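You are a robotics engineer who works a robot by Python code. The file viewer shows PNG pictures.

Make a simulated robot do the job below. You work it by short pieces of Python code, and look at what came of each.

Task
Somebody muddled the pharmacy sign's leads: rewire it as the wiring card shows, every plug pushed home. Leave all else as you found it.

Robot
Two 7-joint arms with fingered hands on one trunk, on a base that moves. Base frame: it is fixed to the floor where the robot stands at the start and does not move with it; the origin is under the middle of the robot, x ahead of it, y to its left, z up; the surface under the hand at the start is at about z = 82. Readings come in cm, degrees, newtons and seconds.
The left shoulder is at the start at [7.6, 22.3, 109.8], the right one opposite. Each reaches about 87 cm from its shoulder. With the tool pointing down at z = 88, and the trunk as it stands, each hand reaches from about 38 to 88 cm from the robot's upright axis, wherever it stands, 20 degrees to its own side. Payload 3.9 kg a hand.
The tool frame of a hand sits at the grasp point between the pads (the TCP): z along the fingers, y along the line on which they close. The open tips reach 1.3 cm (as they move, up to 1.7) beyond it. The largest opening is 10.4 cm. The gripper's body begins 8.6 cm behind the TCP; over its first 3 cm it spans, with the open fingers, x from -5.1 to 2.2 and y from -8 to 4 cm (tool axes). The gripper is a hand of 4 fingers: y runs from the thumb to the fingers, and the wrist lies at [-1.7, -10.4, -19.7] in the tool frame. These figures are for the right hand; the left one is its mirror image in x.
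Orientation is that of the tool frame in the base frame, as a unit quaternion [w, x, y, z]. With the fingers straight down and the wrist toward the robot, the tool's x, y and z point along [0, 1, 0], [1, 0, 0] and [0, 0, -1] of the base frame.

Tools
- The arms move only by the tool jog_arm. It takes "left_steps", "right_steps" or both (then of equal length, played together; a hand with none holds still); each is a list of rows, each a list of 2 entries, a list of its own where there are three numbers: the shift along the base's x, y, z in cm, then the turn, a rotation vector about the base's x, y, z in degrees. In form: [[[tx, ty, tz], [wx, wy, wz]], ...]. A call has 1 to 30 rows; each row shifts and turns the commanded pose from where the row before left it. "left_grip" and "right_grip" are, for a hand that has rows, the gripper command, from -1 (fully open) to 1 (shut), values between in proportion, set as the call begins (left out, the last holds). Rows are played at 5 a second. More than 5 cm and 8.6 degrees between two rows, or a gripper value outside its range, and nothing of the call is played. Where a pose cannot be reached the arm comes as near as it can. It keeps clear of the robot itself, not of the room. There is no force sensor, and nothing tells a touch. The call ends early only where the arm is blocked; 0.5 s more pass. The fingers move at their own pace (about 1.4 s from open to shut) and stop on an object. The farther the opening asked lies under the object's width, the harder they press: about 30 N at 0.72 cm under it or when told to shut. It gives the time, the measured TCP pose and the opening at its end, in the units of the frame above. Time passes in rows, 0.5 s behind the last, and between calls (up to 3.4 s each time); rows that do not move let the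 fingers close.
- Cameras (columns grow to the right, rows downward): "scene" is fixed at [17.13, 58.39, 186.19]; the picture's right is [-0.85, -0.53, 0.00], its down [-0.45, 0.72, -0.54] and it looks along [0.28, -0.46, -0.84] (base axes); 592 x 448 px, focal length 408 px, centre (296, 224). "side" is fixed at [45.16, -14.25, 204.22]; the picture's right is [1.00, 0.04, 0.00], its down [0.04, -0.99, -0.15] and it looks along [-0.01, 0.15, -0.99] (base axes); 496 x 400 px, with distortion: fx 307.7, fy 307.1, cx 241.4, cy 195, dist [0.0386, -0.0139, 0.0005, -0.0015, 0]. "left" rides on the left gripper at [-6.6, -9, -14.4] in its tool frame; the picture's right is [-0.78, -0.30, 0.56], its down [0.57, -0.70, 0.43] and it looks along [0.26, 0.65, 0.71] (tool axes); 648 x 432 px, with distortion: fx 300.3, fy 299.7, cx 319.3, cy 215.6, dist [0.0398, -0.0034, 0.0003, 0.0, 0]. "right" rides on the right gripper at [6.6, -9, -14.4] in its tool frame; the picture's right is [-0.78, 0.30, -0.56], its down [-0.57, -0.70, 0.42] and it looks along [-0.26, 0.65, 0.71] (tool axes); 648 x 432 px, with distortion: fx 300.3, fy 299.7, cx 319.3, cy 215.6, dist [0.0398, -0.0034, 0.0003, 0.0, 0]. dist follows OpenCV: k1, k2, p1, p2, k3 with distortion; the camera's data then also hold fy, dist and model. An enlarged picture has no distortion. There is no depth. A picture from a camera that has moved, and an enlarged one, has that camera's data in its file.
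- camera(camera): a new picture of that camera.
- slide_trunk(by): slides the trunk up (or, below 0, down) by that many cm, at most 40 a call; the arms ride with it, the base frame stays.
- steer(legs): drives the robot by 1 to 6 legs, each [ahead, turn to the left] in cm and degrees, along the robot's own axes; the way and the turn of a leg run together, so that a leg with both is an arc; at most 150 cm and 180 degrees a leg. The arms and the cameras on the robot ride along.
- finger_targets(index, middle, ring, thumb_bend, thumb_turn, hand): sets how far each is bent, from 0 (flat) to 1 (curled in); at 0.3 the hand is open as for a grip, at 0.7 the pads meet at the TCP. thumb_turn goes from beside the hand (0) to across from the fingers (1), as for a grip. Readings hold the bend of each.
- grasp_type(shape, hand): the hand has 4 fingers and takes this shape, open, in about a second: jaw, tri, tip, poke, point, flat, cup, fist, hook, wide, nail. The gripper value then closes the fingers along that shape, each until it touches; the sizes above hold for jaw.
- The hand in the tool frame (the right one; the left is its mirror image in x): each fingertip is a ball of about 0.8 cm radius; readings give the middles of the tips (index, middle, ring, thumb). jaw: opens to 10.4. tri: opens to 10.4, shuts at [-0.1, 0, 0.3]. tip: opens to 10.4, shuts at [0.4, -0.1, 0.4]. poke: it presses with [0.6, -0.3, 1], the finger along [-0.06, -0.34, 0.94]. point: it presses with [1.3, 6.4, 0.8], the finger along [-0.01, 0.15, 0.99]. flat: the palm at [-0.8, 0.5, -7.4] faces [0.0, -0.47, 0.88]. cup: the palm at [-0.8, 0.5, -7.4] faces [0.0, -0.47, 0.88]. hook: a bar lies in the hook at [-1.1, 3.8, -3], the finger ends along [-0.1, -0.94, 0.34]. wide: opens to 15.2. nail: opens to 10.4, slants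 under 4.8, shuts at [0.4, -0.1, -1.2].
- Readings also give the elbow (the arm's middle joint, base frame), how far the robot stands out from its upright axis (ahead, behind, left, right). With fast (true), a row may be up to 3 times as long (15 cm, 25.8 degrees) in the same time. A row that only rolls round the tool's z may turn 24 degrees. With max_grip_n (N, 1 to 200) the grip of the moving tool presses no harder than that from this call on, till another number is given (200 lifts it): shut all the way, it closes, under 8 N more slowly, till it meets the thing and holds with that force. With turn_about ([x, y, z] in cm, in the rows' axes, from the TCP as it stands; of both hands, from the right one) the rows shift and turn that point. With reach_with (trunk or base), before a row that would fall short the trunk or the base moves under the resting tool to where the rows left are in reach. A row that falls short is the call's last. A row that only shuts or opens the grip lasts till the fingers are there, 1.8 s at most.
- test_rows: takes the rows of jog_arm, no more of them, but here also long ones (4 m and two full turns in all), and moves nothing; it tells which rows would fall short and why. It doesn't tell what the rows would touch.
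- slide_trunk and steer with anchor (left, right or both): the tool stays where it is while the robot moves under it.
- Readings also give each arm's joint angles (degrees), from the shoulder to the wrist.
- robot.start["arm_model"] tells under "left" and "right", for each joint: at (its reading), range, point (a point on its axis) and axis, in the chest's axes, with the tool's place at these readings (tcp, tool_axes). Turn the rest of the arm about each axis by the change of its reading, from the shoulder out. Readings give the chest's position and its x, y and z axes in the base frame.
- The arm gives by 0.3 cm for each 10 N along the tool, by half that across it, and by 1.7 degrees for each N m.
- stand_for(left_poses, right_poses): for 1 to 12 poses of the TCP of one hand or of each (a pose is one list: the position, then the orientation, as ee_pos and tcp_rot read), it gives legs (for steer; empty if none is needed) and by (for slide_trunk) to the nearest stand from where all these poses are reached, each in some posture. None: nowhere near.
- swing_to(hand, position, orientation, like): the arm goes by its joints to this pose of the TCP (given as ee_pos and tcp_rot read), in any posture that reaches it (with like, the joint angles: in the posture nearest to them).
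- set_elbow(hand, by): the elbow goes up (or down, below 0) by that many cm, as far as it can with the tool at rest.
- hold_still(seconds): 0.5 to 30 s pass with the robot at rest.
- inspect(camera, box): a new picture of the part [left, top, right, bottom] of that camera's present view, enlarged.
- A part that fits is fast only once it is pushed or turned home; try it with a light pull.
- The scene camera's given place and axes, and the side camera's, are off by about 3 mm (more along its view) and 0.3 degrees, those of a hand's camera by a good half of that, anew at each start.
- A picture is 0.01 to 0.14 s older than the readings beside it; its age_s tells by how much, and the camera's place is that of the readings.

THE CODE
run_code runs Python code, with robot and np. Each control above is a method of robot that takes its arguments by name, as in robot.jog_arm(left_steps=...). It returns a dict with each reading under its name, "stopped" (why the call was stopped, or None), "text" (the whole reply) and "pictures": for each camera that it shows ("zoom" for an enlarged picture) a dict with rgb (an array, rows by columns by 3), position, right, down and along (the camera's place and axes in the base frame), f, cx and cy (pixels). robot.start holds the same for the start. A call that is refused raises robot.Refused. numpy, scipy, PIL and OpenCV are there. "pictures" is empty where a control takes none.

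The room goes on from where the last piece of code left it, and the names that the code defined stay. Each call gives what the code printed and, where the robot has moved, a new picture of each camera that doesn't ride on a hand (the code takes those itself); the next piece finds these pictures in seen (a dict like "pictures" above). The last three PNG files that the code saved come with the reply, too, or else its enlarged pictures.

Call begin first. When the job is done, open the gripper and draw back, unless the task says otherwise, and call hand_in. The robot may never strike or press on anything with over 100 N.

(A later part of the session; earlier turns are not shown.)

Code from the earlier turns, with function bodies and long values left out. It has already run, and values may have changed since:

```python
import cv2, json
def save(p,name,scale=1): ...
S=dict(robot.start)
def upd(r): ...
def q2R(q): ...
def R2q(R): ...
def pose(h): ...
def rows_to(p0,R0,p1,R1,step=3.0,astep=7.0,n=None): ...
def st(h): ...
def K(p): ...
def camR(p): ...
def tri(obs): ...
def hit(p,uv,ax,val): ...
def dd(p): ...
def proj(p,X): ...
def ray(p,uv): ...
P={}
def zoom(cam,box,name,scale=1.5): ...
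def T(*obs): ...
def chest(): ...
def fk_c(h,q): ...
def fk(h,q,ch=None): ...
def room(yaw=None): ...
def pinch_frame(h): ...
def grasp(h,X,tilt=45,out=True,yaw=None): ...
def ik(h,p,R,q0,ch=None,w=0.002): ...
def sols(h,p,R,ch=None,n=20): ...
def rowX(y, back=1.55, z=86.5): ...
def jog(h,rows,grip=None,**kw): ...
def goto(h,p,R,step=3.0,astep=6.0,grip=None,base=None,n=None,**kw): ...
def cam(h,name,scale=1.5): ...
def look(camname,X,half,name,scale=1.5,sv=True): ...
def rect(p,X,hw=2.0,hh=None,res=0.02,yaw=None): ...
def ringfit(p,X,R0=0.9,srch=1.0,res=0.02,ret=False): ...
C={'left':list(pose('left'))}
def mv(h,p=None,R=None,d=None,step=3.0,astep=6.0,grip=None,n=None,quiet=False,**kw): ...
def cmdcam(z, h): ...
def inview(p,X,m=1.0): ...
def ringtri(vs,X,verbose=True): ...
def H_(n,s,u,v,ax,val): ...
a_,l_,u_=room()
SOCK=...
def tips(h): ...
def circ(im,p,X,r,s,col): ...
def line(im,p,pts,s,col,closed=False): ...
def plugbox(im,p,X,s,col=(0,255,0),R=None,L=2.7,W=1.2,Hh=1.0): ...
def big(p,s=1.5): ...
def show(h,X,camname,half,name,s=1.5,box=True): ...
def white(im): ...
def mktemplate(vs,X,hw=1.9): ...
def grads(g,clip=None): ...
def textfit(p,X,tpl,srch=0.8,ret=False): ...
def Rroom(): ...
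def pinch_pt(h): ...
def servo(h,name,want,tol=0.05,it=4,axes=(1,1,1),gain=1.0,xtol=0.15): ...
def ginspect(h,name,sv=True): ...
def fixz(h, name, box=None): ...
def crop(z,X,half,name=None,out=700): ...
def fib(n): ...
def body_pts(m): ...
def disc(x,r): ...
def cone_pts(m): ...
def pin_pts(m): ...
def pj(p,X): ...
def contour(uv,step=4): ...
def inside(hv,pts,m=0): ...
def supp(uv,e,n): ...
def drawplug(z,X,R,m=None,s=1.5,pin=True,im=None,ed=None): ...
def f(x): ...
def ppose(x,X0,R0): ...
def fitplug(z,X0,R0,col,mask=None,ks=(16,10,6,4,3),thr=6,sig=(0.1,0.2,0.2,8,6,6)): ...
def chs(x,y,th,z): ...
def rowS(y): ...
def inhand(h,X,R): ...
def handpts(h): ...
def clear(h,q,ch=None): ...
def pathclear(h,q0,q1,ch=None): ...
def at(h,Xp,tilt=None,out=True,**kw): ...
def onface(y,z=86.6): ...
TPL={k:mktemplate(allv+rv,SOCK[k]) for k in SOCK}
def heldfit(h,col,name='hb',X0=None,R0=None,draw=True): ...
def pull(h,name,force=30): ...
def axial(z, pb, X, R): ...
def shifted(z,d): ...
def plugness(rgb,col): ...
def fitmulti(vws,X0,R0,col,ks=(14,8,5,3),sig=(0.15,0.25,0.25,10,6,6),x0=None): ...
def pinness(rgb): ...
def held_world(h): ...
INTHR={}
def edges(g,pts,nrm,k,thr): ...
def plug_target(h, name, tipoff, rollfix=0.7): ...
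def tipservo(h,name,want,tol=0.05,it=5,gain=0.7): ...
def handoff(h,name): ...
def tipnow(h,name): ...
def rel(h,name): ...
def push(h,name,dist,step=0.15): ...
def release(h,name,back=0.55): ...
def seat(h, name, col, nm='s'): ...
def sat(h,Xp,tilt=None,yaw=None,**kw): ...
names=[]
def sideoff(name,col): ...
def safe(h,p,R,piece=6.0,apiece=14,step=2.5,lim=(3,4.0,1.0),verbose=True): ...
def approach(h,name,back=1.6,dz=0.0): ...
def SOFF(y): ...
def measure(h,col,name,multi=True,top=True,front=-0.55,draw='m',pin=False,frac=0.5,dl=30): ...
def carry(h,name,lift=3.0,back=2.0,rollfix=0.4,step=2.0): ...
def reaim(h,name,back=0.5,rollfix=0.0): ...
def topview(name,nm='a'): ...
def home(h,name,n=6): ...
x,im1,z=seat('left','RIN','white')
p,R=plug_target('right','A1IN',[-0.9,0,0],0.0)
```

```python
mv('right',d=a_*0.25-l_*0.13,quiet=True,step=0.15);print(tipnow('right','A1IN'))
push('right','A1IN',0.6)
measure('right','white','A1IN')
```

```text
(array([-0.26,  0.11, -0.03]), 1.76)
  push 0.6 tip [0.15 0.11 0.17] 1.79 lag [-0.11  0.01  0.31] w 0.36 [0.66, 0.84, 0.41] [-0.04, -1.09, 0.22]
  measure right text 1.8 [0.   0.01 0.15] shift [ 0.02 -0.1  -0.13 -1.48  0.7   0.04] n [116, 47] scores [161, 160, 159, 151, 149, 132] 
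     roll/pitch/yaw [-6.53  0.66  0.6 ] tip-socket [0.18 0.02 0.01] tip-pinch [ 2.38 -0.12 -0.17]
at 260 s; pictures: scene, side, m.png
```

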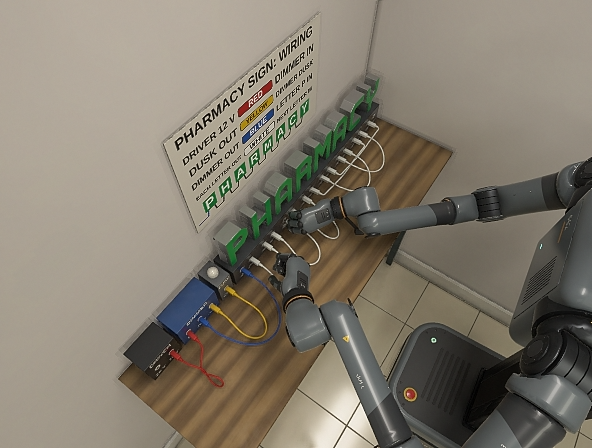

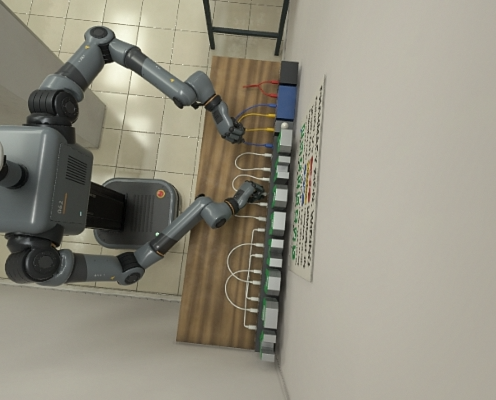

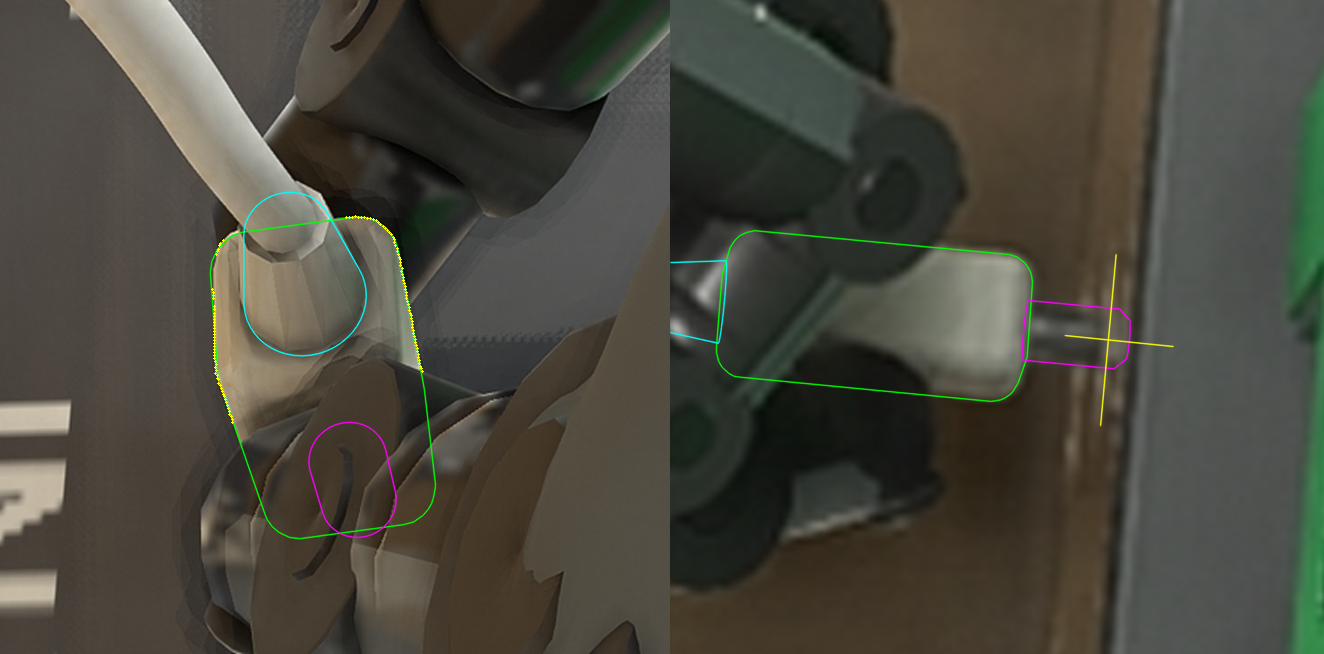

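```python
home('right','A1IN')
```

```text
push 0.35 tip [ 0.51  0.   -0.08] 1.82 lag [-0.13 -0.05  0.21] w 0.38 [0.66, 0.84, 0.41] [-0.04, -1.09, 0.22]
  push 0.35 tip [ 0.78 -0.04 -0.2 ] 1.85 lag [-0.21 -0.04  0.2 ] w 0.39 [0.66, 0.84, 0.41] [-0.04, -1.09, 0.22]
  push 0.35 tip [ 1.04  0.09 -0.12] 1.76 lag [-0.3   0.    0.24] w 0.35 [0.66, 0.84, 0.41] [0.09, -1.03, 0.27]
at 262 s; pictures: scene, side, a.png
```

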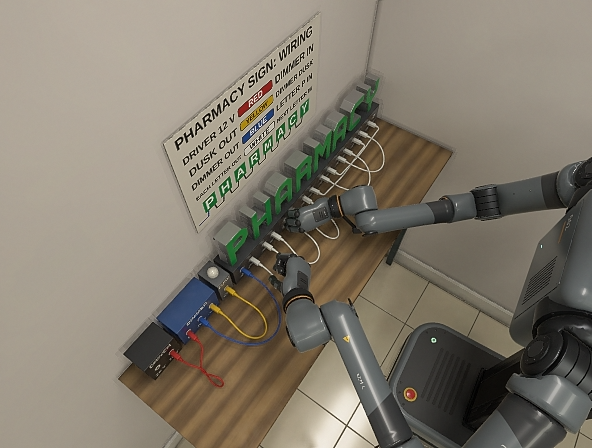

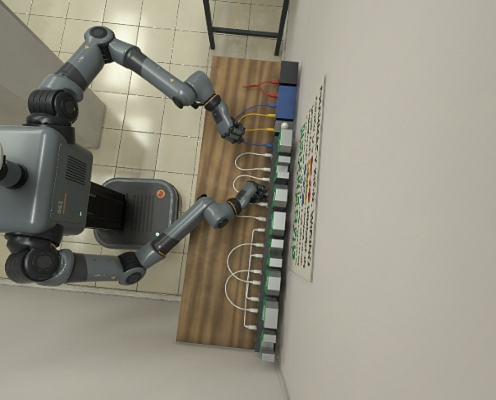

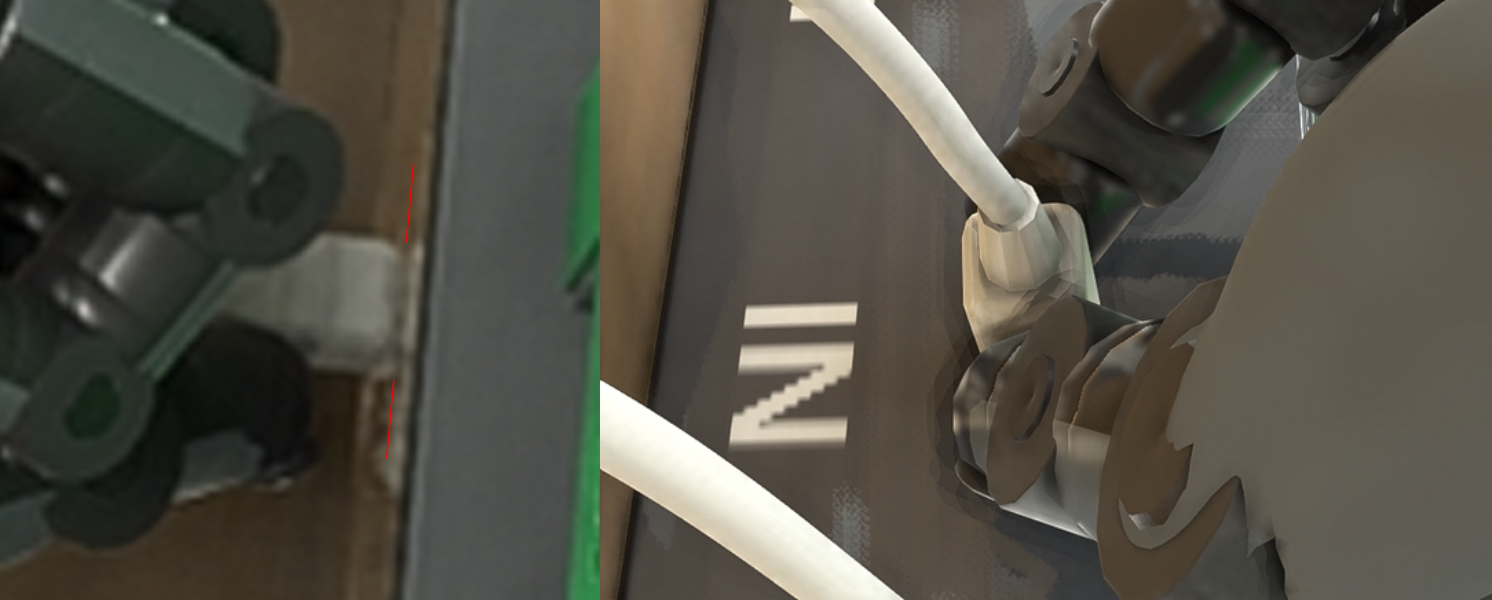

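```python
push('right','A1IN',0.4)
release('right','A1IN',0.65)
sat('right',[46,2,96]);sat('right',[40,-4,97])
def seats(nms,col='white'):
    ims=[]
    for nm in nms:
        X=SOCK[nm];zs=shifted(look('side',X-a_*1.4,1,'t',sv=False),SOFF(X[1]));g=plugness(zs['rgb'],col);INTHR.clear()
        rs=[fitmulti([(zs,g,lambda z,pb,X,R:axial(z,pb,X,R)<-0.4,4,0.3)],X,Rroom(),col,sig=(1,0.5,0.001,10,0.01,5),x0=[dx,0,0,ro,0,0]) for dx in(0,-0.2) for ro in(0,15,-15)]
        x=max(rs,key=lambda r:r[4])[2];print(nm,'axial %.2f lateral %.2f roll %.0f yaw %.1f'%(x[0],x[1],x[3],x[5]))
        q=crop(zs,X-a_*1.7,2.6,out=360);ims.append(drawplug(q,X,Rroom(),s=1,pin=False))
    while len(ims)%4: ims.append(np.zeros_like(ims[0]))
    return np.vstack([np.hstack(ims[i:i+4]) for i in range(0,len(ims),4)])
save(seats(['HOUT','A1IN','A1OUT','RIN']),'a.png')
z=look('side',SOCK['A1OUT']-a_*6,14,'b')
```

```text
push 0.4 tip [ 0.92  0.16 -0.05] 1.83 lag [-0.81  0.03  0.26] w 0.35 [0.66, 0.84, 0.41] [0.09, -1.03, 0.27]
  unloaded lag [-0.19 -0.02  0.2 ]
  open 2.48 (array([-1.37,  0.12,  0.04]), 1.51)
 mv right at [52.78  4.21 89.98] err [ 0.02 -0.18  0.15] ang [ 0.06 -0.1  -0.15] elb [7.71, -25.52, 95.8] j [ 33.  14. -40.  84.  12. -29. -30.] w 2.55
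 safe right [46.13  1.94 96.7 ] elb [5.89, -29.72, 95.68] j [ 29.  22. -40. 108.  14. -48. -28.] clear [14.05 14.54  9.06]
 safe right [39.89 -4.1  97.75] elb [0.22, -36.12, 95.51] j [ 18.  33. -36. 126.  16. -50. -28.] clear [19.75  8.32 14.24]
HOUT axial 0.03 lateral -0.00 roll -1 yaw 0.3
A1IN axial 0.06 lateral -0.01 roll -3 yaw 0.1
A1OUT axial 0.05 lateral -0.14 roll 7 yaw 0.0
RIN axial 0.03 lateral 0.12 roll -8 yaw -1.8
at 276 s; pictures: scene, side, a.png, b.png
```

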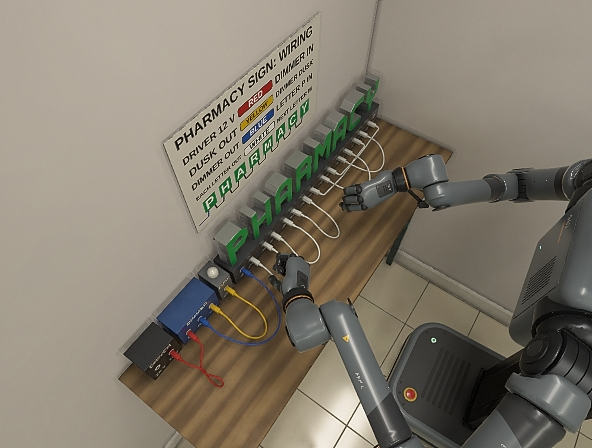

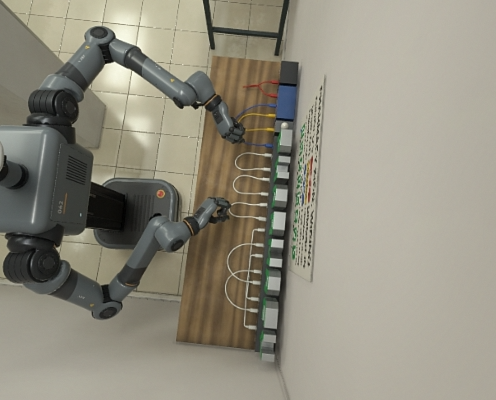

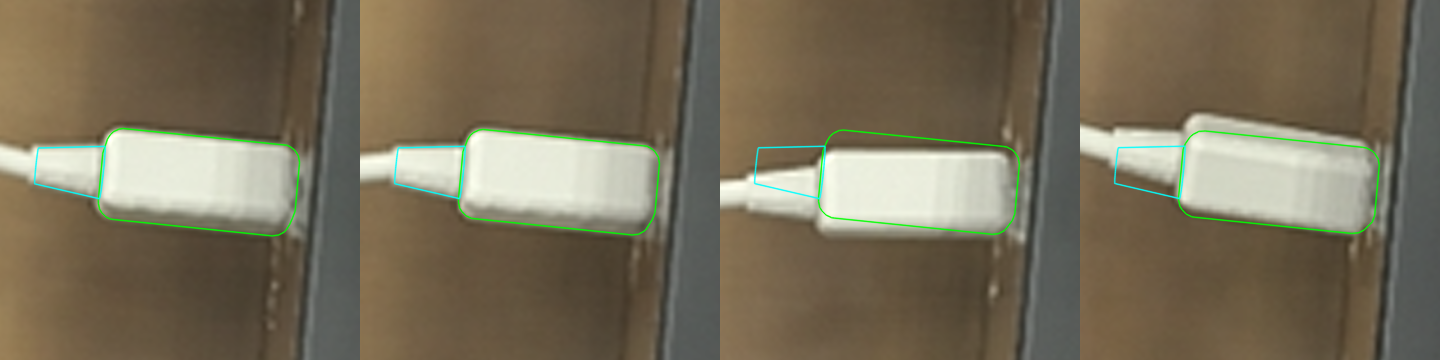

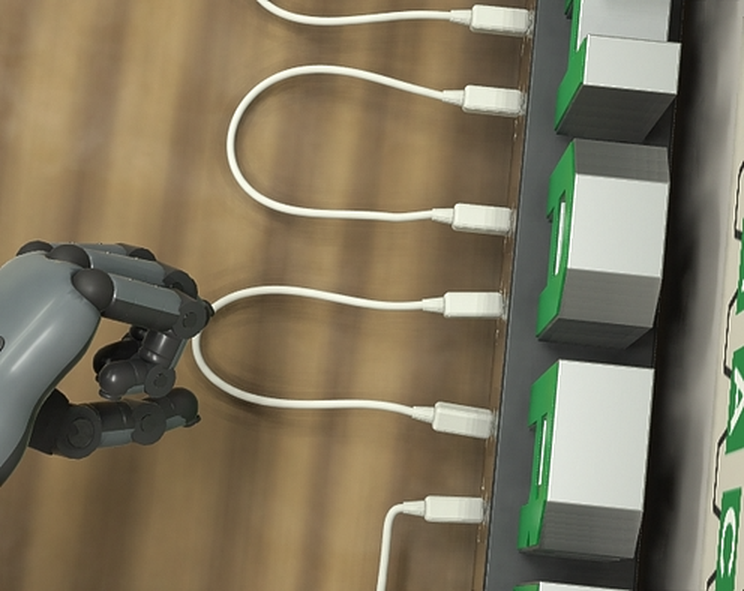

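```python
q0=np.array(S['right_joint angles']);cz=S['chest position'][2]
for q in [[55,15,-25,110,10,-30,-20],[65,20,-30,110,10,-30,-20],[50,12,-20,115,10,-25,-20]]:
    q=np.array(q,float)
    for stand in [(-18,0,25),(-18,0,0),(-12,0,-25),(-8,-4,-30)]:
        ch=chs(*stand,cz);p,R,pts,_=fk('right',q,ch);print(q,stand,'tcp',p,'wr',pts[5],'elb',pts[3],clear('right',q,ch),pathclear('right',q0,q,ch) if stand[2]>=0 else '')
for stand in [(-18,0,-25,114),(-12,-3,-25,114),(-8,-4,-25,114),(-10,-4,-32,114)]:
    print(stand)
    for nm,Xp,yaw in [('COUT',SOCK['COUT']-a_*1.3,None),('ROUT',SOCK['ROUT']-a_*1.3,None),('lay',[33,-19,83],15)]:
        p,R=grasp('left',Xp,50,True,yaw);q,e=ik('left',p,R,[45,15,-55,85,10,-40,-10],chs(*stand));print('  ',nm,q.round(),round(e,2),fk('left',q,chs(*stand))[2][3],clear('left',q,chs(*stand)))
```

```text
[ 55.  15. -25. 110.  10. -30. -20.] (-18, 0, 25) tcp [ 34.81  32.94 139.45] wr [ 26.52  13.31 132.82] elb [ 22.83  -7.48 105.09] [24.7  34.1  16.21] [20.9  20.37  9.43]
[ 55.  15. -25. 110.  10. -30. -20.] (-18, 0, 0) tcp [ 43.78   7.54 139.45] wr [ 27.97  -6.75 132.82] elb [ 15.84 -24.04 105.09] [16.04 21.28 17.55] [14.05  8.41 12.36]
[ 55.  15. -25. 110.  10. -30. -20.] (-12, 0, -25) tcp [ 47.18 -19.28 139.45] wr [ 26.81 -25.55 132.82] elb [  8.51 -36.09 105.09] [11.97  8.82 20.51] 
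[ 55.  15. -25. 110.  10. -30. -20.] (-8, -4, -30) tcp [ 49.28 -28.36 139.45] wr [ 28.44 -32.83 132.82] elb [  9.29 -41.74 105.09] [ 9.04  3.22 19.92] 
[ 65.  20. -30. 110.  10. -30. -20.] (-18, 0, 25) tcp [ 29.14  34.56 144.93] wr [ 22.75  14.53 137.43] elb [ 25.27  -7.21 110.31] [28.92 34.39 21.31] [21.62 20.37  9.57]
[ 65.  20. -30. 110.  10. -30. -20.] (-18, 0, 0) tcp [ 39.33  11.4  144.93] wr [ 25.08  -4.05 137.43] elb [ 18.17 -24.82 110.31] [20.24 20.63 21.93] [14.91  8.41 12.62]
[ 65.  20. -30. 110.  10. -30. -20.] (-12, 0, -25) tcp [ 44.78 -13.9  144.93] wr [ 25.33 -21.88 137.43] elb [ 10.29 -37.78 110.31] [14.61  7.23 24.18] 
[ 65.  20. -30. 110.  10. -30. -20.] (-8, -4, -30) tcp [ 47.35 -22.79 144.93] wr [ 27.28 -29.05 137.43] elb [ 10.91 -43.58 110.31] [11.55  1.47 23.78] 
[ 50.  12. -20. 115.  10. -25. -20.] (-18, 0, 25) tcp [ 34.22  28.8  141.91] wr [ 26.68  10.17 132.19] elb [ 21.22  -7.59 102.7 ] [24.72 33.96 14.07] [21.29 20.37  9.32]
[ 50.  12. -20. 115.  10. -25. -20.] (-18, 0, 0) tcp [ 41.5    4.03 141.91] wr [ 26.79  -9.66 132.19] elb [ 14.34 -23.45 102.7 ] [17.9  21.77 15.93] [15.19  8.41 12.86]
[ 50.  12. -20. 115.  10. -25. -20.] (-12, 0, -25) tcp [ 43.63 -21.49 141.91] wr [ 24.51 -27.69 132.19] elb [  7.4  -34.92 102.7 ] [15.21  9.91 19.23] 
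[ 50.  12. -20. 115.  10. -25. -20.] (-8, -4, -30) tcp [ 45.54 -30.26 141.91] wr [ 25.96 -34.76 132.19] elb [  8.28 -40.48 102.7 ] [13.01  4.42 18.51] 
(-18, 0, -25, 114)
   COUT [ 54.   6. -50.  53.  -8. -33.   7.] 0.0 [19.39  3.51 98.35] [ 7.06 10.63  1.56]
   ROUT [ 19.  47. -34. 105.  11. -33. -10.] 0.0 [16.47 29.91 95.44] [ 7.06 40.03  1.56]
   lay [ 15.  22. -56. 109. -37. -69.  19.] 0.0 [ 9.89 20.59 87.69] [25.05 26.38  0.  ]
(-12, -3, -25, 114)
   COUT [ 43.  11. -50.  75. -13. -44.   6.] 0.0 [24.07  5.22 94.26] [ 7.06 10.63  1.56]
   ROUT [  6.  48. -28. 118.   6. -36. -11.] 0.0 [17.46 30.37 94.02] [ 7.06 40.03  1.56]
   lay [  8.  26. -61. 119. -44. -74.  20.] 0.0 [13.27 20.8  87.29] [25.05 26.38  0.  ]
(-8, -4, -25, 114)
   COUT [ 38.  12. -52.  83. -16. -49.   7.] 0.0 [26.83  5.79 92.62] [ 7.06 10.63  1.56]
   ROUT [ -1.  46. -26. 126.   3. -38. -12.] 0.0 [17.99 30.51 92.98] [ 7.06 40.03  1.56]
   lay [  6.  27. -67. 122. -49. -78.  22.] 0.0 [16.32 20.78 87.24] [25.05 26.38  0.  ]
(-10, -4, -32, 114)
   COUT [ 34.  19. -46.  88. -15. -50.   6.] 0.0 [26.81  5.7  92.15] [ 7.06 10.63  1.56]
   ROUT [-11.  45. -15. 127.   6. -37. -16.] 0.0 [16.45 29.46 93.13] [ 7.06 40.03  1.56]
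   lay [  1.  31. -60. 125. -49. -77.  23.] 0.0 [16.07 20.94 87.91] [25.05 26.38  0.  ]
at 276 s; pictures: none, as the robot has not moved
```

```python
for q in [[25,10,-12,122,10,-10,-20],[35,10,-10,125,10,0,-20],[15,10,-15,120,10,-10,-20],[35,10,-15,122,10,20,-20]]:
    q=np.array(q,float)
    for stand in [(-18,0,25),(-18,0,-27)]:
        ch=chs(*stand,cz);p,R,pts,_=fk('right',q,ch);print(q,stand,'tcp',p,'wr',pts[5],'elb',pts[3],clear('right',q,ch),pathclear('right',q0,q,ch) if stand[2]>=0 else '')
```

```text
[ 25.  10. -12. 122.  10. -10. -20.] (-18, 0, 25) tcp [ 41.92  17.43 131.39] wr [ 30.85   1.91 119.77] elb [ 13.25 -13.58  93.98] [17.74 30.49  9.64] [17.74 20.37  9.2 ]
[ 25.  10. -12. 122.  10. -10. -20.] (-18, 0, -27) tcp [ 32.62 -36.49 131.39] wr [ 13.58 -37.31 119.77] elb [ -9.46 -32.99  93.98] [25.5   8.89 27.34] 
[ 35.  10. -10. 125.  10.   0. -20.] (-18, 0, 25) tcp [ 34.3   14.13 144.89] wr [ 28.71   1.69 127.23] elb [ 16.89 -10.98  96.99] [23.27 32.   10.02] [21.56 20.37  9.07]
[ 35.  10. -10. 125.  10.   0. -20.] (-18, 0, -27) tcp [ 25.34 -32.51 144.89] wr [ 12.09 -35.77 127.23] elb [ -5.17 -34.25  96.99] [31.71  9.84 25.39] 
[ 15.  10. -15. 120.  10. -10. -20.] (-18, 0, 25) tcp [ 43.91  18.19 119.84] wr [ 30.94   1.73 112.15] elb [  9.05 -16.13  91.75] [16.64 28.77 11.39] [16.64 20.37  9.71]
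[ 15.  10. -15. 120.  10. -10. -20.] (-18, 0, -27) tcp [ 34.44 -37.59 119.84] wr [ 13.49 -37.5  112.15] elb [-14.06 -31.24  91.75] [23.06  8.7  24.48] 
[ 35.  10. -15. 122.  10.  20. -20.] (-18, 0, 25) tcp [ 28.95  14.43 145.87] wr [ 28.56   4.93 125.68] elb [ 16.73 -10.79  96.91] [27.04 32.09 10.03] [22.53 20.37  9.06]
[ 35.  10. -15. 122.  10.  20. -20.] (-18, 0, -27) tcp [ 22.27 -28.11 145.87] wr [ 14.55 -33.65 125.68] elb [ -5.12 -34.01  96.91] [34.23 10.08 25.32]
at 276 s; pictures: none, as the robot has not moved
```

```python
r=upd(robot.steer(legs=[[0,25]]));print(S['robot x, y, heading']);st('right')
q=np.array([35,10,-15,122,10,20,-20.]);p,R,pts,_=fk('right',q)
try: r=upd(robot.swing_to(hand='right',position=p.tolist(),orientation=R2q(R),like=q.tolist()))
except robot.Refused as ex: print('refused',ex)
st('right');C['right']=list(pose('right'));C['left']=list(pose('left'))
bx,by,_=S['robot x, y, heading']
for th in[0,-15,-27]: print(th,clear('right',S['right_joint angles'],chs(bx,by,th,cz)),clear('left',S['left_joint angles'],chs(bx,by,th,cz)),fk('left',S['left_joint angles'],chs(bx,by,th,cz))[0])
```

```text
[-17.98, -0.34, 25.0]
right [36.45, 20.53, 97.68] [0.399, -0.049, 0.905, 0.141] w 2.53 j [17.6, 33.1, -35.8, 125.5, 16.1, -50.1, -28.0] elb [13.61, -24.85, 95.57] t 277.7
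right [29.15, 14.12, 145.82] [0.501, 0.054, 0.374, 0.778] w 2.53 j [73.2, 76.1, -57.8, 132.6, 98.4, 70.2, -67.3] elb [24.7, -30.35, 123.18] t 280.9
0 [26.27 -0.76 32.49] [17.42 72.5  12.59] [44.02 23.56 98.67]
-15 [29.52 -6.63 36.23] [12.09 56.63  7.01] [48.09  6.7  98.67]
-27 [34.24 -8.9  38.88] [ 9.66 42.89  4.79] [48.11 -7.2  98.67]
at 281 s; pictures: scene, side
```

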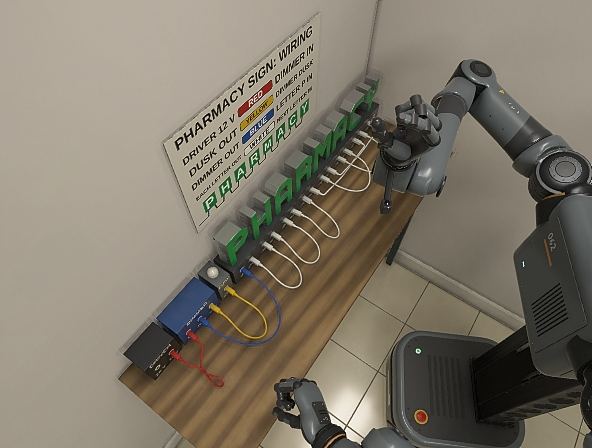

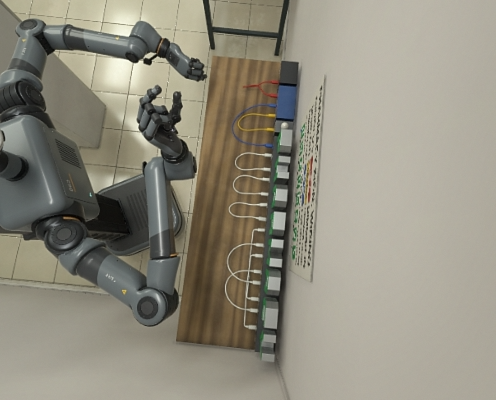

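```python
for k in range(3):
    r=upd(robot.set_elbow(hand='right',by=-10));st('right')
    if S['right_elbow'][2]<97.5: break
r=upd(robot.hold_still(seconds=2));st('right')
for th in[0,-15,-27]: print(th,clear('right',S['right_joint angles'],chs(bx,by,th,cz)))
```

```text
right [29.14, 14.17, 145.79] [0.501, 0.052, 0.374, 0.779] w 2.53 j [51.9, 62.5, -35.0, 131.8, 88.9, 53.4, -68.3] elb [25.11, -28.78, 114.29] t 282.1
right [29.06, 14.44, 145.82] [0.501, 0.052, 0.375, 0.778] w 2.53 j [39.7, 39.8, -21.0, 130.5, 70.9, 32.1, -63.4] elb [22.73, -22.47, 103.56] t 283.2
right [29.04, 14.43, 145.8] [0.501, 0.052, 0.375, 0.778] w 2.53 j [35.2, 13.4, -15.6, 123.9, 19.6, 19.4, -27.4] elb [17.34, -12.31, 97.63] t 284.6
right [29.03, 14.13, 145.92] [0.501, 0.052, 0.374, 0.779] w 2.53 j [35.2, 13.5, -15.7, 123.8, 19.9, 19.5, -27.6] elb [17.34, -12.31, 97.63] t 286.6
0 [26.24 18.46 14.36]
-15 [29.48 11.88 19.97]
-27 [34.18  8.13 25.9 ]
at 287 s; pictures: scene, side
```

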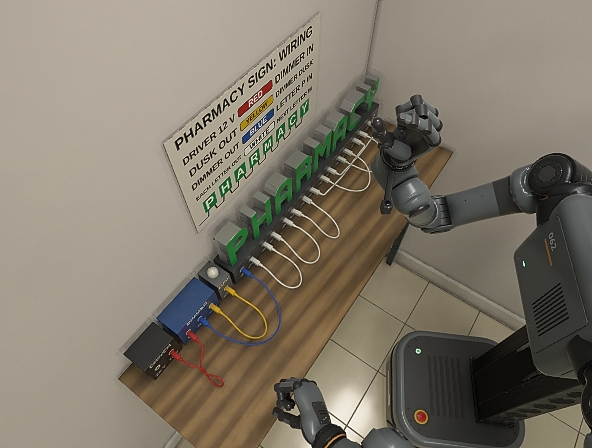

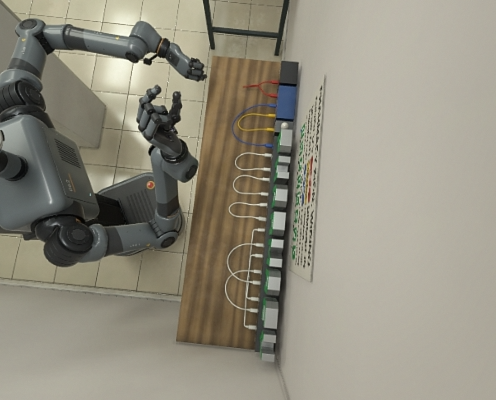

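```python
for th in [0,-13,-25]:
    r=upd(robot.steer(legs=[[0,th-S['robot x, y, heading'][2]]]));print(S['robot x, y, heading'],clear('right',S['right_joint angles']),clear('left',S['left_joint angles']),S['right_elbow'])
    assert not r.get('stopped') and clear('right',S['right_joint angles'])[1]>6
r=upd(robot.slide_trunk(by=-3));print(S['chest position'])
C['right']=list(pose('right'));C['left']=list(pose('left'))
sat('left',[47,-6,96]);st('right')
cam('left','a')
```

```text
[-18.39, 0.57, 0.2] [26.43 18.84 14.28] [17.62 72.84 12.78] [9.1, -26.01, 97.03]
[-18.06, 0.07, -12.9] [29.07 13.03 19.04] [12.94 59.16  7.73] [2.7, -31.33, 96.94]
[-18.45, -0.15, -25.1] [33.3   9.13 24.69] [ 9.81 45.39  4.86] [-4.61, -34.96, 97.19]
[-18.09, -0.01, 115.58]
 safe left [47.05 -5.95 96.44] elb [12.99, 32.27, 96.01] j [ 10.  47. -19. 126.  19. -48. -20.] clear [12.67 43.24  7.68]
right [23.06, -26.81, 142.79] [0.785, 0.207, 0.316, 0.491] w 2.53 j [34.9, 13.3, -15.7, 124.1, 19.6, 19.4, -28.0] elb [-4.75, -34.85, 94.13] t 295.1
at 295 s; pictures: scene, side, a.png
```

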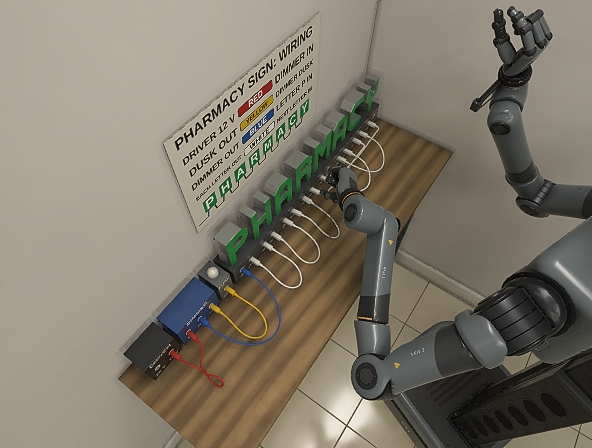

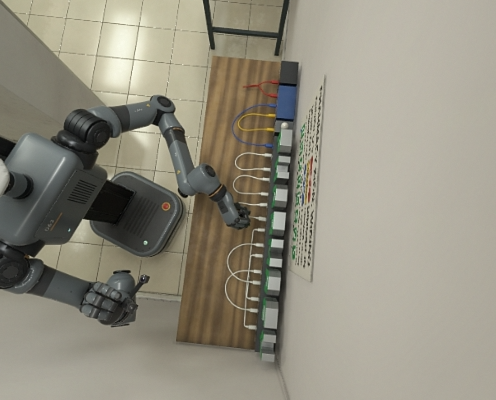

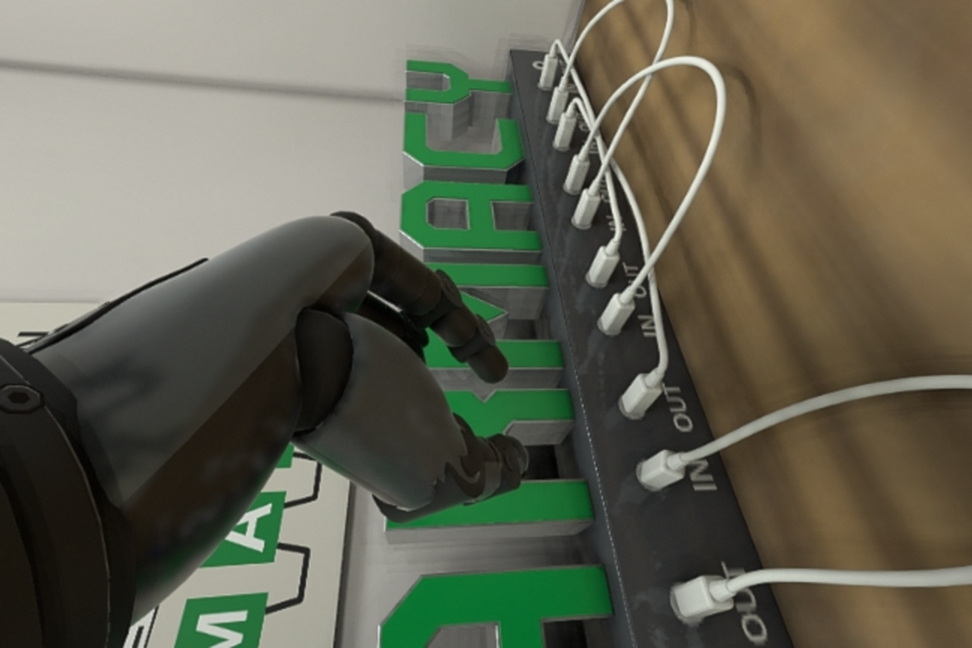

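```python
lv3=[]
for i,Xp in enumerate([[47,-13,94],[47,-21,93],[47,-29,93],[48,-37,93]]):
    sat('left',Xp);v=look('left',onface(Xp[1]-6,85.5)-a_*3,9,'tmp',sv=False);lv3.append(v)
    o=[]
    for nm in names:
        if inview(v,SOCK[nm]-u_*2.8,1.6):
            Xc,sc=textfit(v,SOCK[nm],TPL[nm]);e=Rroom().T@(Xc-SOCK[nm])
            o.append('%s %.2f %.2f (%.2f)'%(nm,e[1],e[2],sc))
    print(' | '.join(o))
save(np.vstack([np.hstack([lv3[0]['rgb'],lv3[1]['rgb']]),np.hstack([lv3[2]['rgb'],lv3[3]['rgb']])]),'a.png',1.2)
st('right')
```

```text
safe left [ 46.92 -13.04  94.4 ] elb [14.82, 26.23, 93.75] j [ 18.  37. -29. 117.   9. -50. -17.] clear [12.39 36.09  6.93]
MIN -0.11 0.18 (0.57) | MOUT -0.02 0.18 (0.75) | A2IN 0.01 0.16 (0.47) | A2OUT 0.05 0.14 (0.35)
 safe left [ 46.92 -20.96  93.42] elb [16.58, 19.46, 92.8] j [ 27.  26. -35. 105.   1. -51. -14.] clear [11.89 28.16  6.39]
A2IN -0.11 -0.03 (0.45) | A2OUT -0.07 -0.05 (0.36) | CIN -0.06 -0.06 (0.34) | COUT -0.05 -0.08 (0.29)
 safe left [ 46.82 -28.96  93.58] elb [17.57, 12.44, 94.05] j [ 36.  16. -39.  91.  -4. -50. -10.] clear [11.62 20.13  6.12]
A2OUT -0.14 0.04 (0.47) | CIN -0.10 0.01 (0.22) | COUT -0.05 0.01 (0.46) | YIN -0.02 -0.01 (0.37) | YOUT 0.02 -0.01 (0.57)
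 safe left [ 47.87 -36.92  93.39] elb [20.1, 6.52, 98.73] j [ 50.  11. -48.  72.  -4. -45.   2.] clear [ 9.99 12.34  4.49]
COUT -0.15 0.12 (0.55) | YIN -0.11 0.11 (0.40) | YOUT -0.05 0.10 (0.68)
right [22.97, -26.89, 142.66] [0.785, 0.207, 0.316, 0.491] w 2.53 j [34.8, 13.3, -15.8, 124.1, 19.5, 19.5, -28.0] elb [-4.71, -35.12, 93.97] t 302.9
at 303 s; pictures: scene, side, a.png
```

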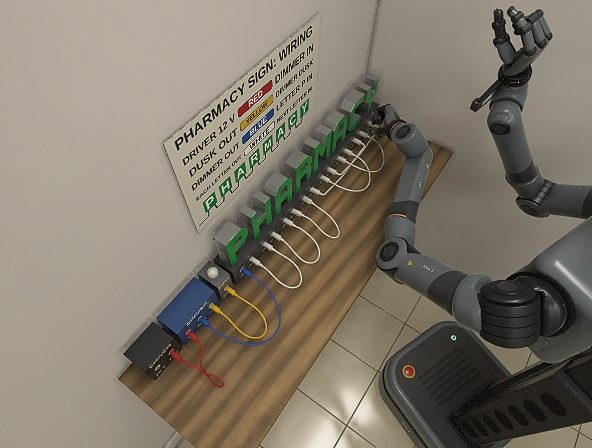

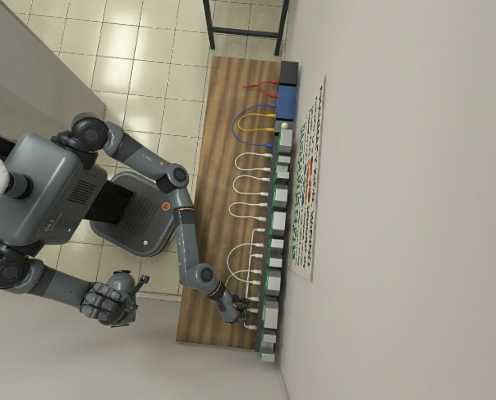

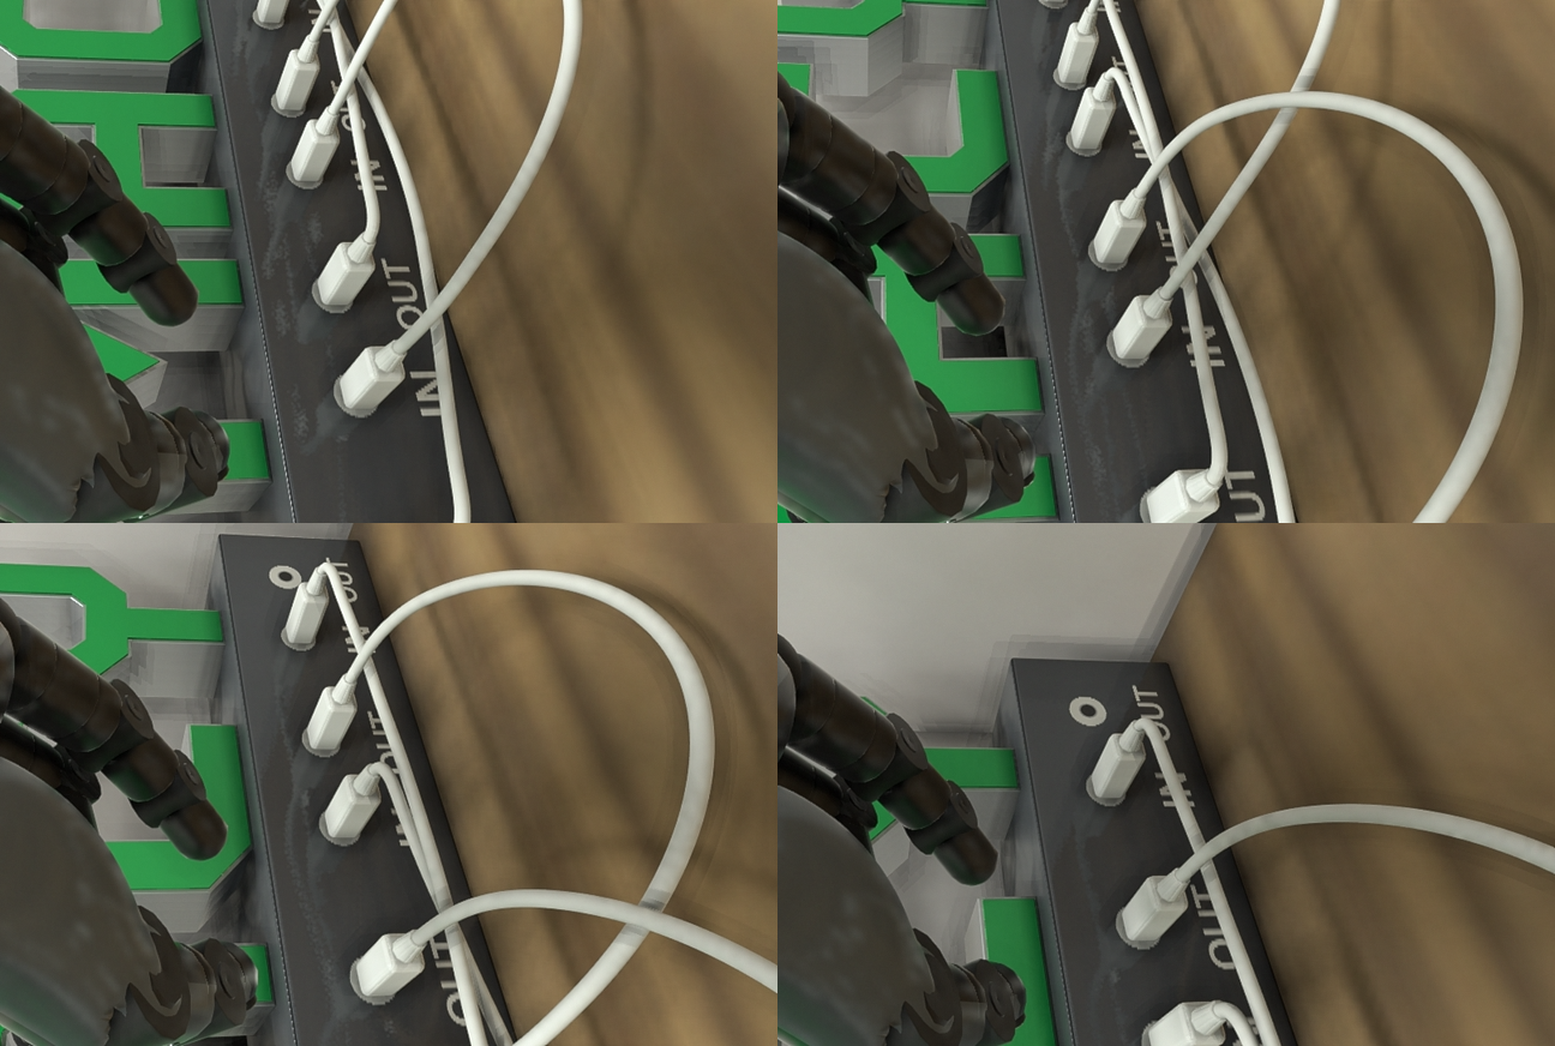

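```python
sat('left',[46,-27,90])
Xc_=SOCK['A2OUT']-a_*5-u_*1.2
z1=look('left',Xc_,7,'tmp',sv=False)
im=rect(P['tmpf'],Xc_,14,3.5,res=0.025)
sat('left',[44,-22,99]);z2=look('left',Xc_,6,'tmp',sv=False);im2=rect(z2,Xc_,14,3.5,res=0.025)
sat('left',[44,-10,99]);
save(np.vstack([im,rect(z1,Xc_,14,3.5,res=0.025),im2]),'a.png',1.2)
z=look('scene',Xc_,6,'b',1.6)
z=look('side',Xc_,1,'t',sv=False);q=crop(z,Xc_,9,out=900);save(q,'c.png')
```

```text
safe left [ 46.01 -26.74  90.56] elb [18.66, 16.6, 94.95] j [ 34.  24. -46.  94.  -6. -47.  -0.] clear [12.44 22.36  6.78]
 safe left [ 43.96 -21.91  99.51] elb [20.46, 20.55, 97.14] j [ 35.  34. -41. 113.   5. -60.  -4.] clear [14.74 27.03  9.35]
 safe left [ 44.03 -10.05  99.43] elb [16.68, 31.74, 98.36] j [ 18.  51. -28. 129.  14. -54.  -8.] clear [15.48 38.87 10.65]
at 309 s; pictures: scene, side, a.png, b.png, c.png
```

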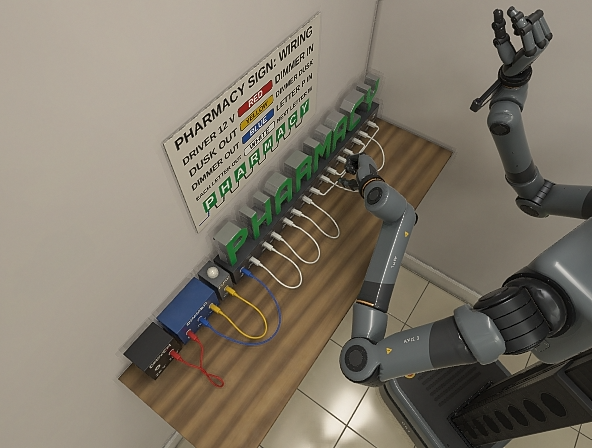

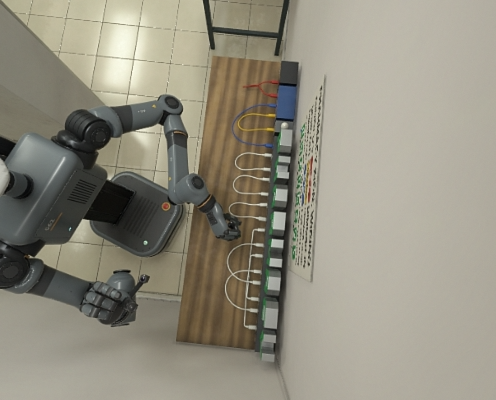

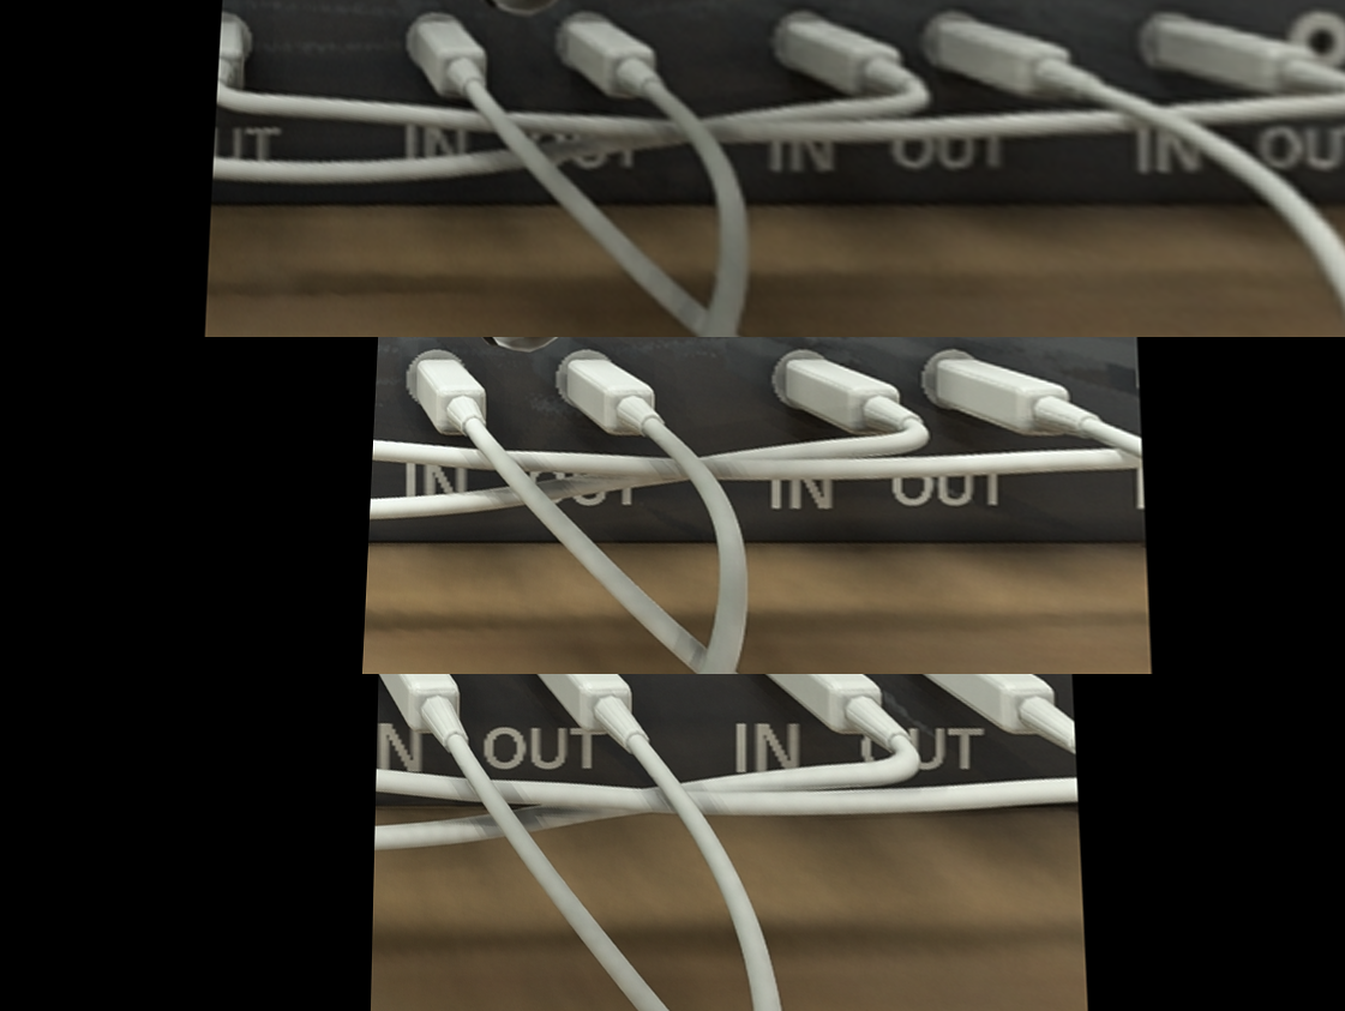

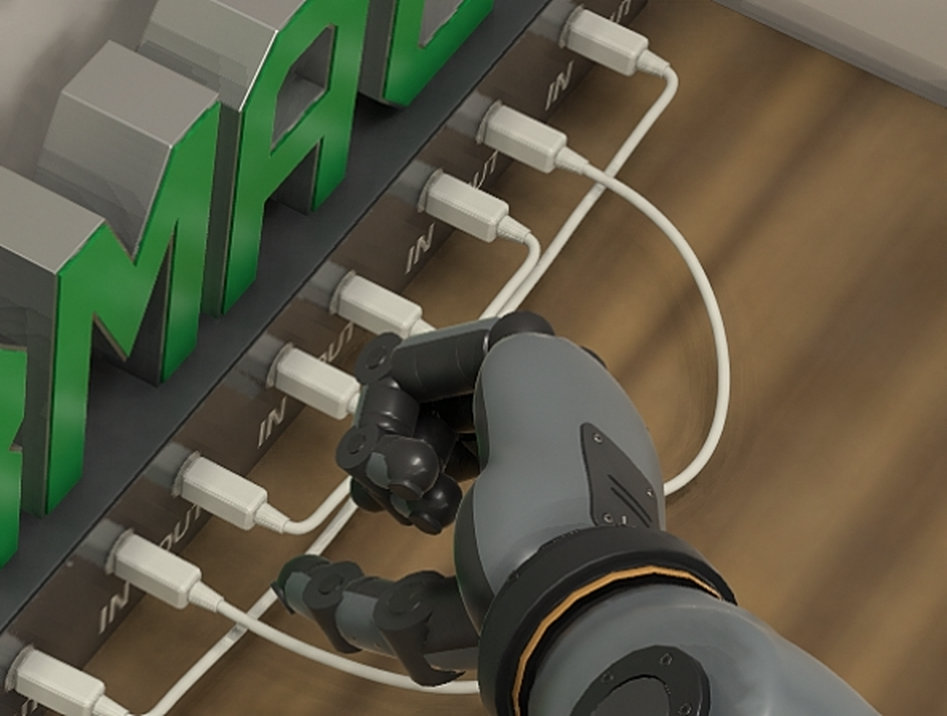

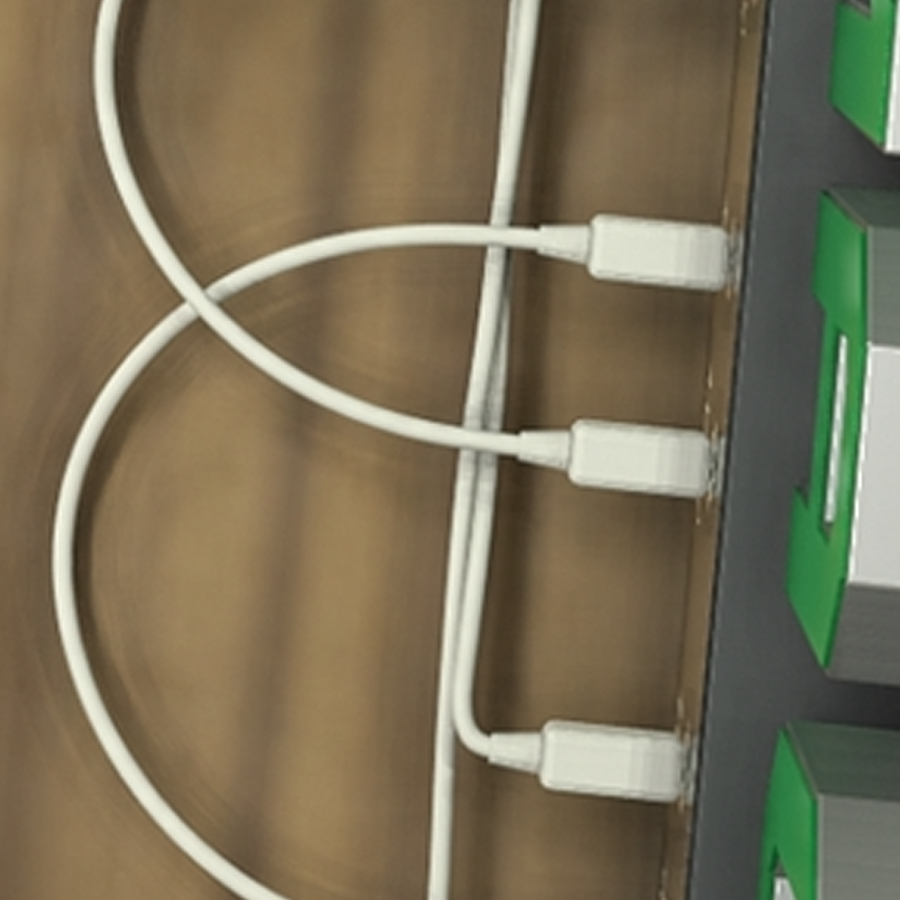

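```python
q=np.array([45,12,-35,60,15,-35,-40.])
for nm,Xp,yaw in [('ROUT',SOCK['ROUT']-a_*1.6,None),('way1',[42,-12,86],None),('way2',[36,-20,86],-10),('way3',[31,-32,86],-30),('hold',[29,-43,87],-45),('hold2',[30,-44,87],-60),('A2OUT',SOCK['A2OUT']-a_*1.3,None)]:
    p,R=grasp('right',Xp,50,True,yaw)
    for seed in [[20,5,-10,100,30,-45,-60],[25,20,-25,100,30,-45,-50]]:
        q,e=ik('right',p,R,seed);f=fk('right',q);print(nm,q.round(),round(e,2),'elb',f[2][3],'wr',f[2][5],clear('right',q))
```

```text
ROUT [ 43. -10. -27.  66.  42. -41. -81.] 0.0 elb [  1.12 -23.79  95.91] wr [ 35.83 -19.3   98.75] [ 7.36 20.65  1.86]
ROUT [ 46.  -2. -39.  67.  47. -35. -72.] 0.0 elb [  1.7  -27.5   96.89] wr [ 35.83 -19.3   98.75] [ 7.36 16.98  1.86]
way1 [ 22.   1. -34.  96.  36. -48. -74.] 0.0 elb [ -7.96 -26.83  89.66] wr [ 25.7  -21.84  98.15] [17.32 17.08  2.89]
way1 [ 29.  11. -43.  97.  38. -40. -62.] 0.0 elb [ -7.1  -32.28  91.37] wr [ 25.7  -21.84  98.15] [17.32 11.69  2.89]
way2 [ 11.  10. -31. 112.  34. -50. -71.] 0.0 elb [-14.79 -29.55  87.84] wr [ 18.67 -27.91  98.15] [22.51 13.96  2.89]
way2 [ 17.  22. -39. 113.  35. -42. -58.] 0.0 elb [-14.52 -35.68  89.99] wr [ 18.67 -27.91  98.15] [22.51  7.86  2.89]
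way3 [ -1.   9. -22. 120.  20. -50. -63.] 0.0 elb [-20.48 -27.45  86.82] wr [ 12.02 -33.5   98.15] [25.98 12.6   2.89]
way3 [  2.  22. -28. 120.  18. -43. -49.] 0.0 elb [-21.5  -33.4   88.34] wr [ 12.02 -33.5   98.15] [25.98  9.71  2.89]
hold [ -0.   7. -10. 119.  15. -50. -60.] 0.0 elb [-19.81 -26.92  86.77] wr [ 10.27 -39.54  99.14] [26.62  4.25  3.89]
hold [  0.  19. -16. 119.  13. -45. -46.] 0.0 elb [-22.05 -32.55  88.05] wr [ 10.27 -39.54  99.15] [26.62  4.25  3.89]
hold2 [  1.  -8. -10. 113. -11. -48. -50.] 0.0 elb [-15.87 -20.54  87.1 ] wr [ 12.81 -35.81  99.14] [25.05  4.94  3.89]
hold2 [  2.   6. -17. 112. -12. -48. -34.] 0.0 elb [-18.32 -26.83  86.85] wr [ 12.81 -35.81  99.15] [25.05  4.94  3.89]
A2OUT [  44.    3.   -9.   65.   61.  -55. -103.] 0.0 elb [  0.63 -31.28  96.86] wr [ 34.96 -38.88  98.75] [7.06 8.59 1.56]
A2OUT [  45.    9.  -18.   65.   69.  -50. -100.] 0.0 elb [  0.11 -33.76  97.47] wr [ 34.96 -38.88  98.75] [7.06 8.59 1.56]
at 309 s; pictures: none, as the robot has not moved
```

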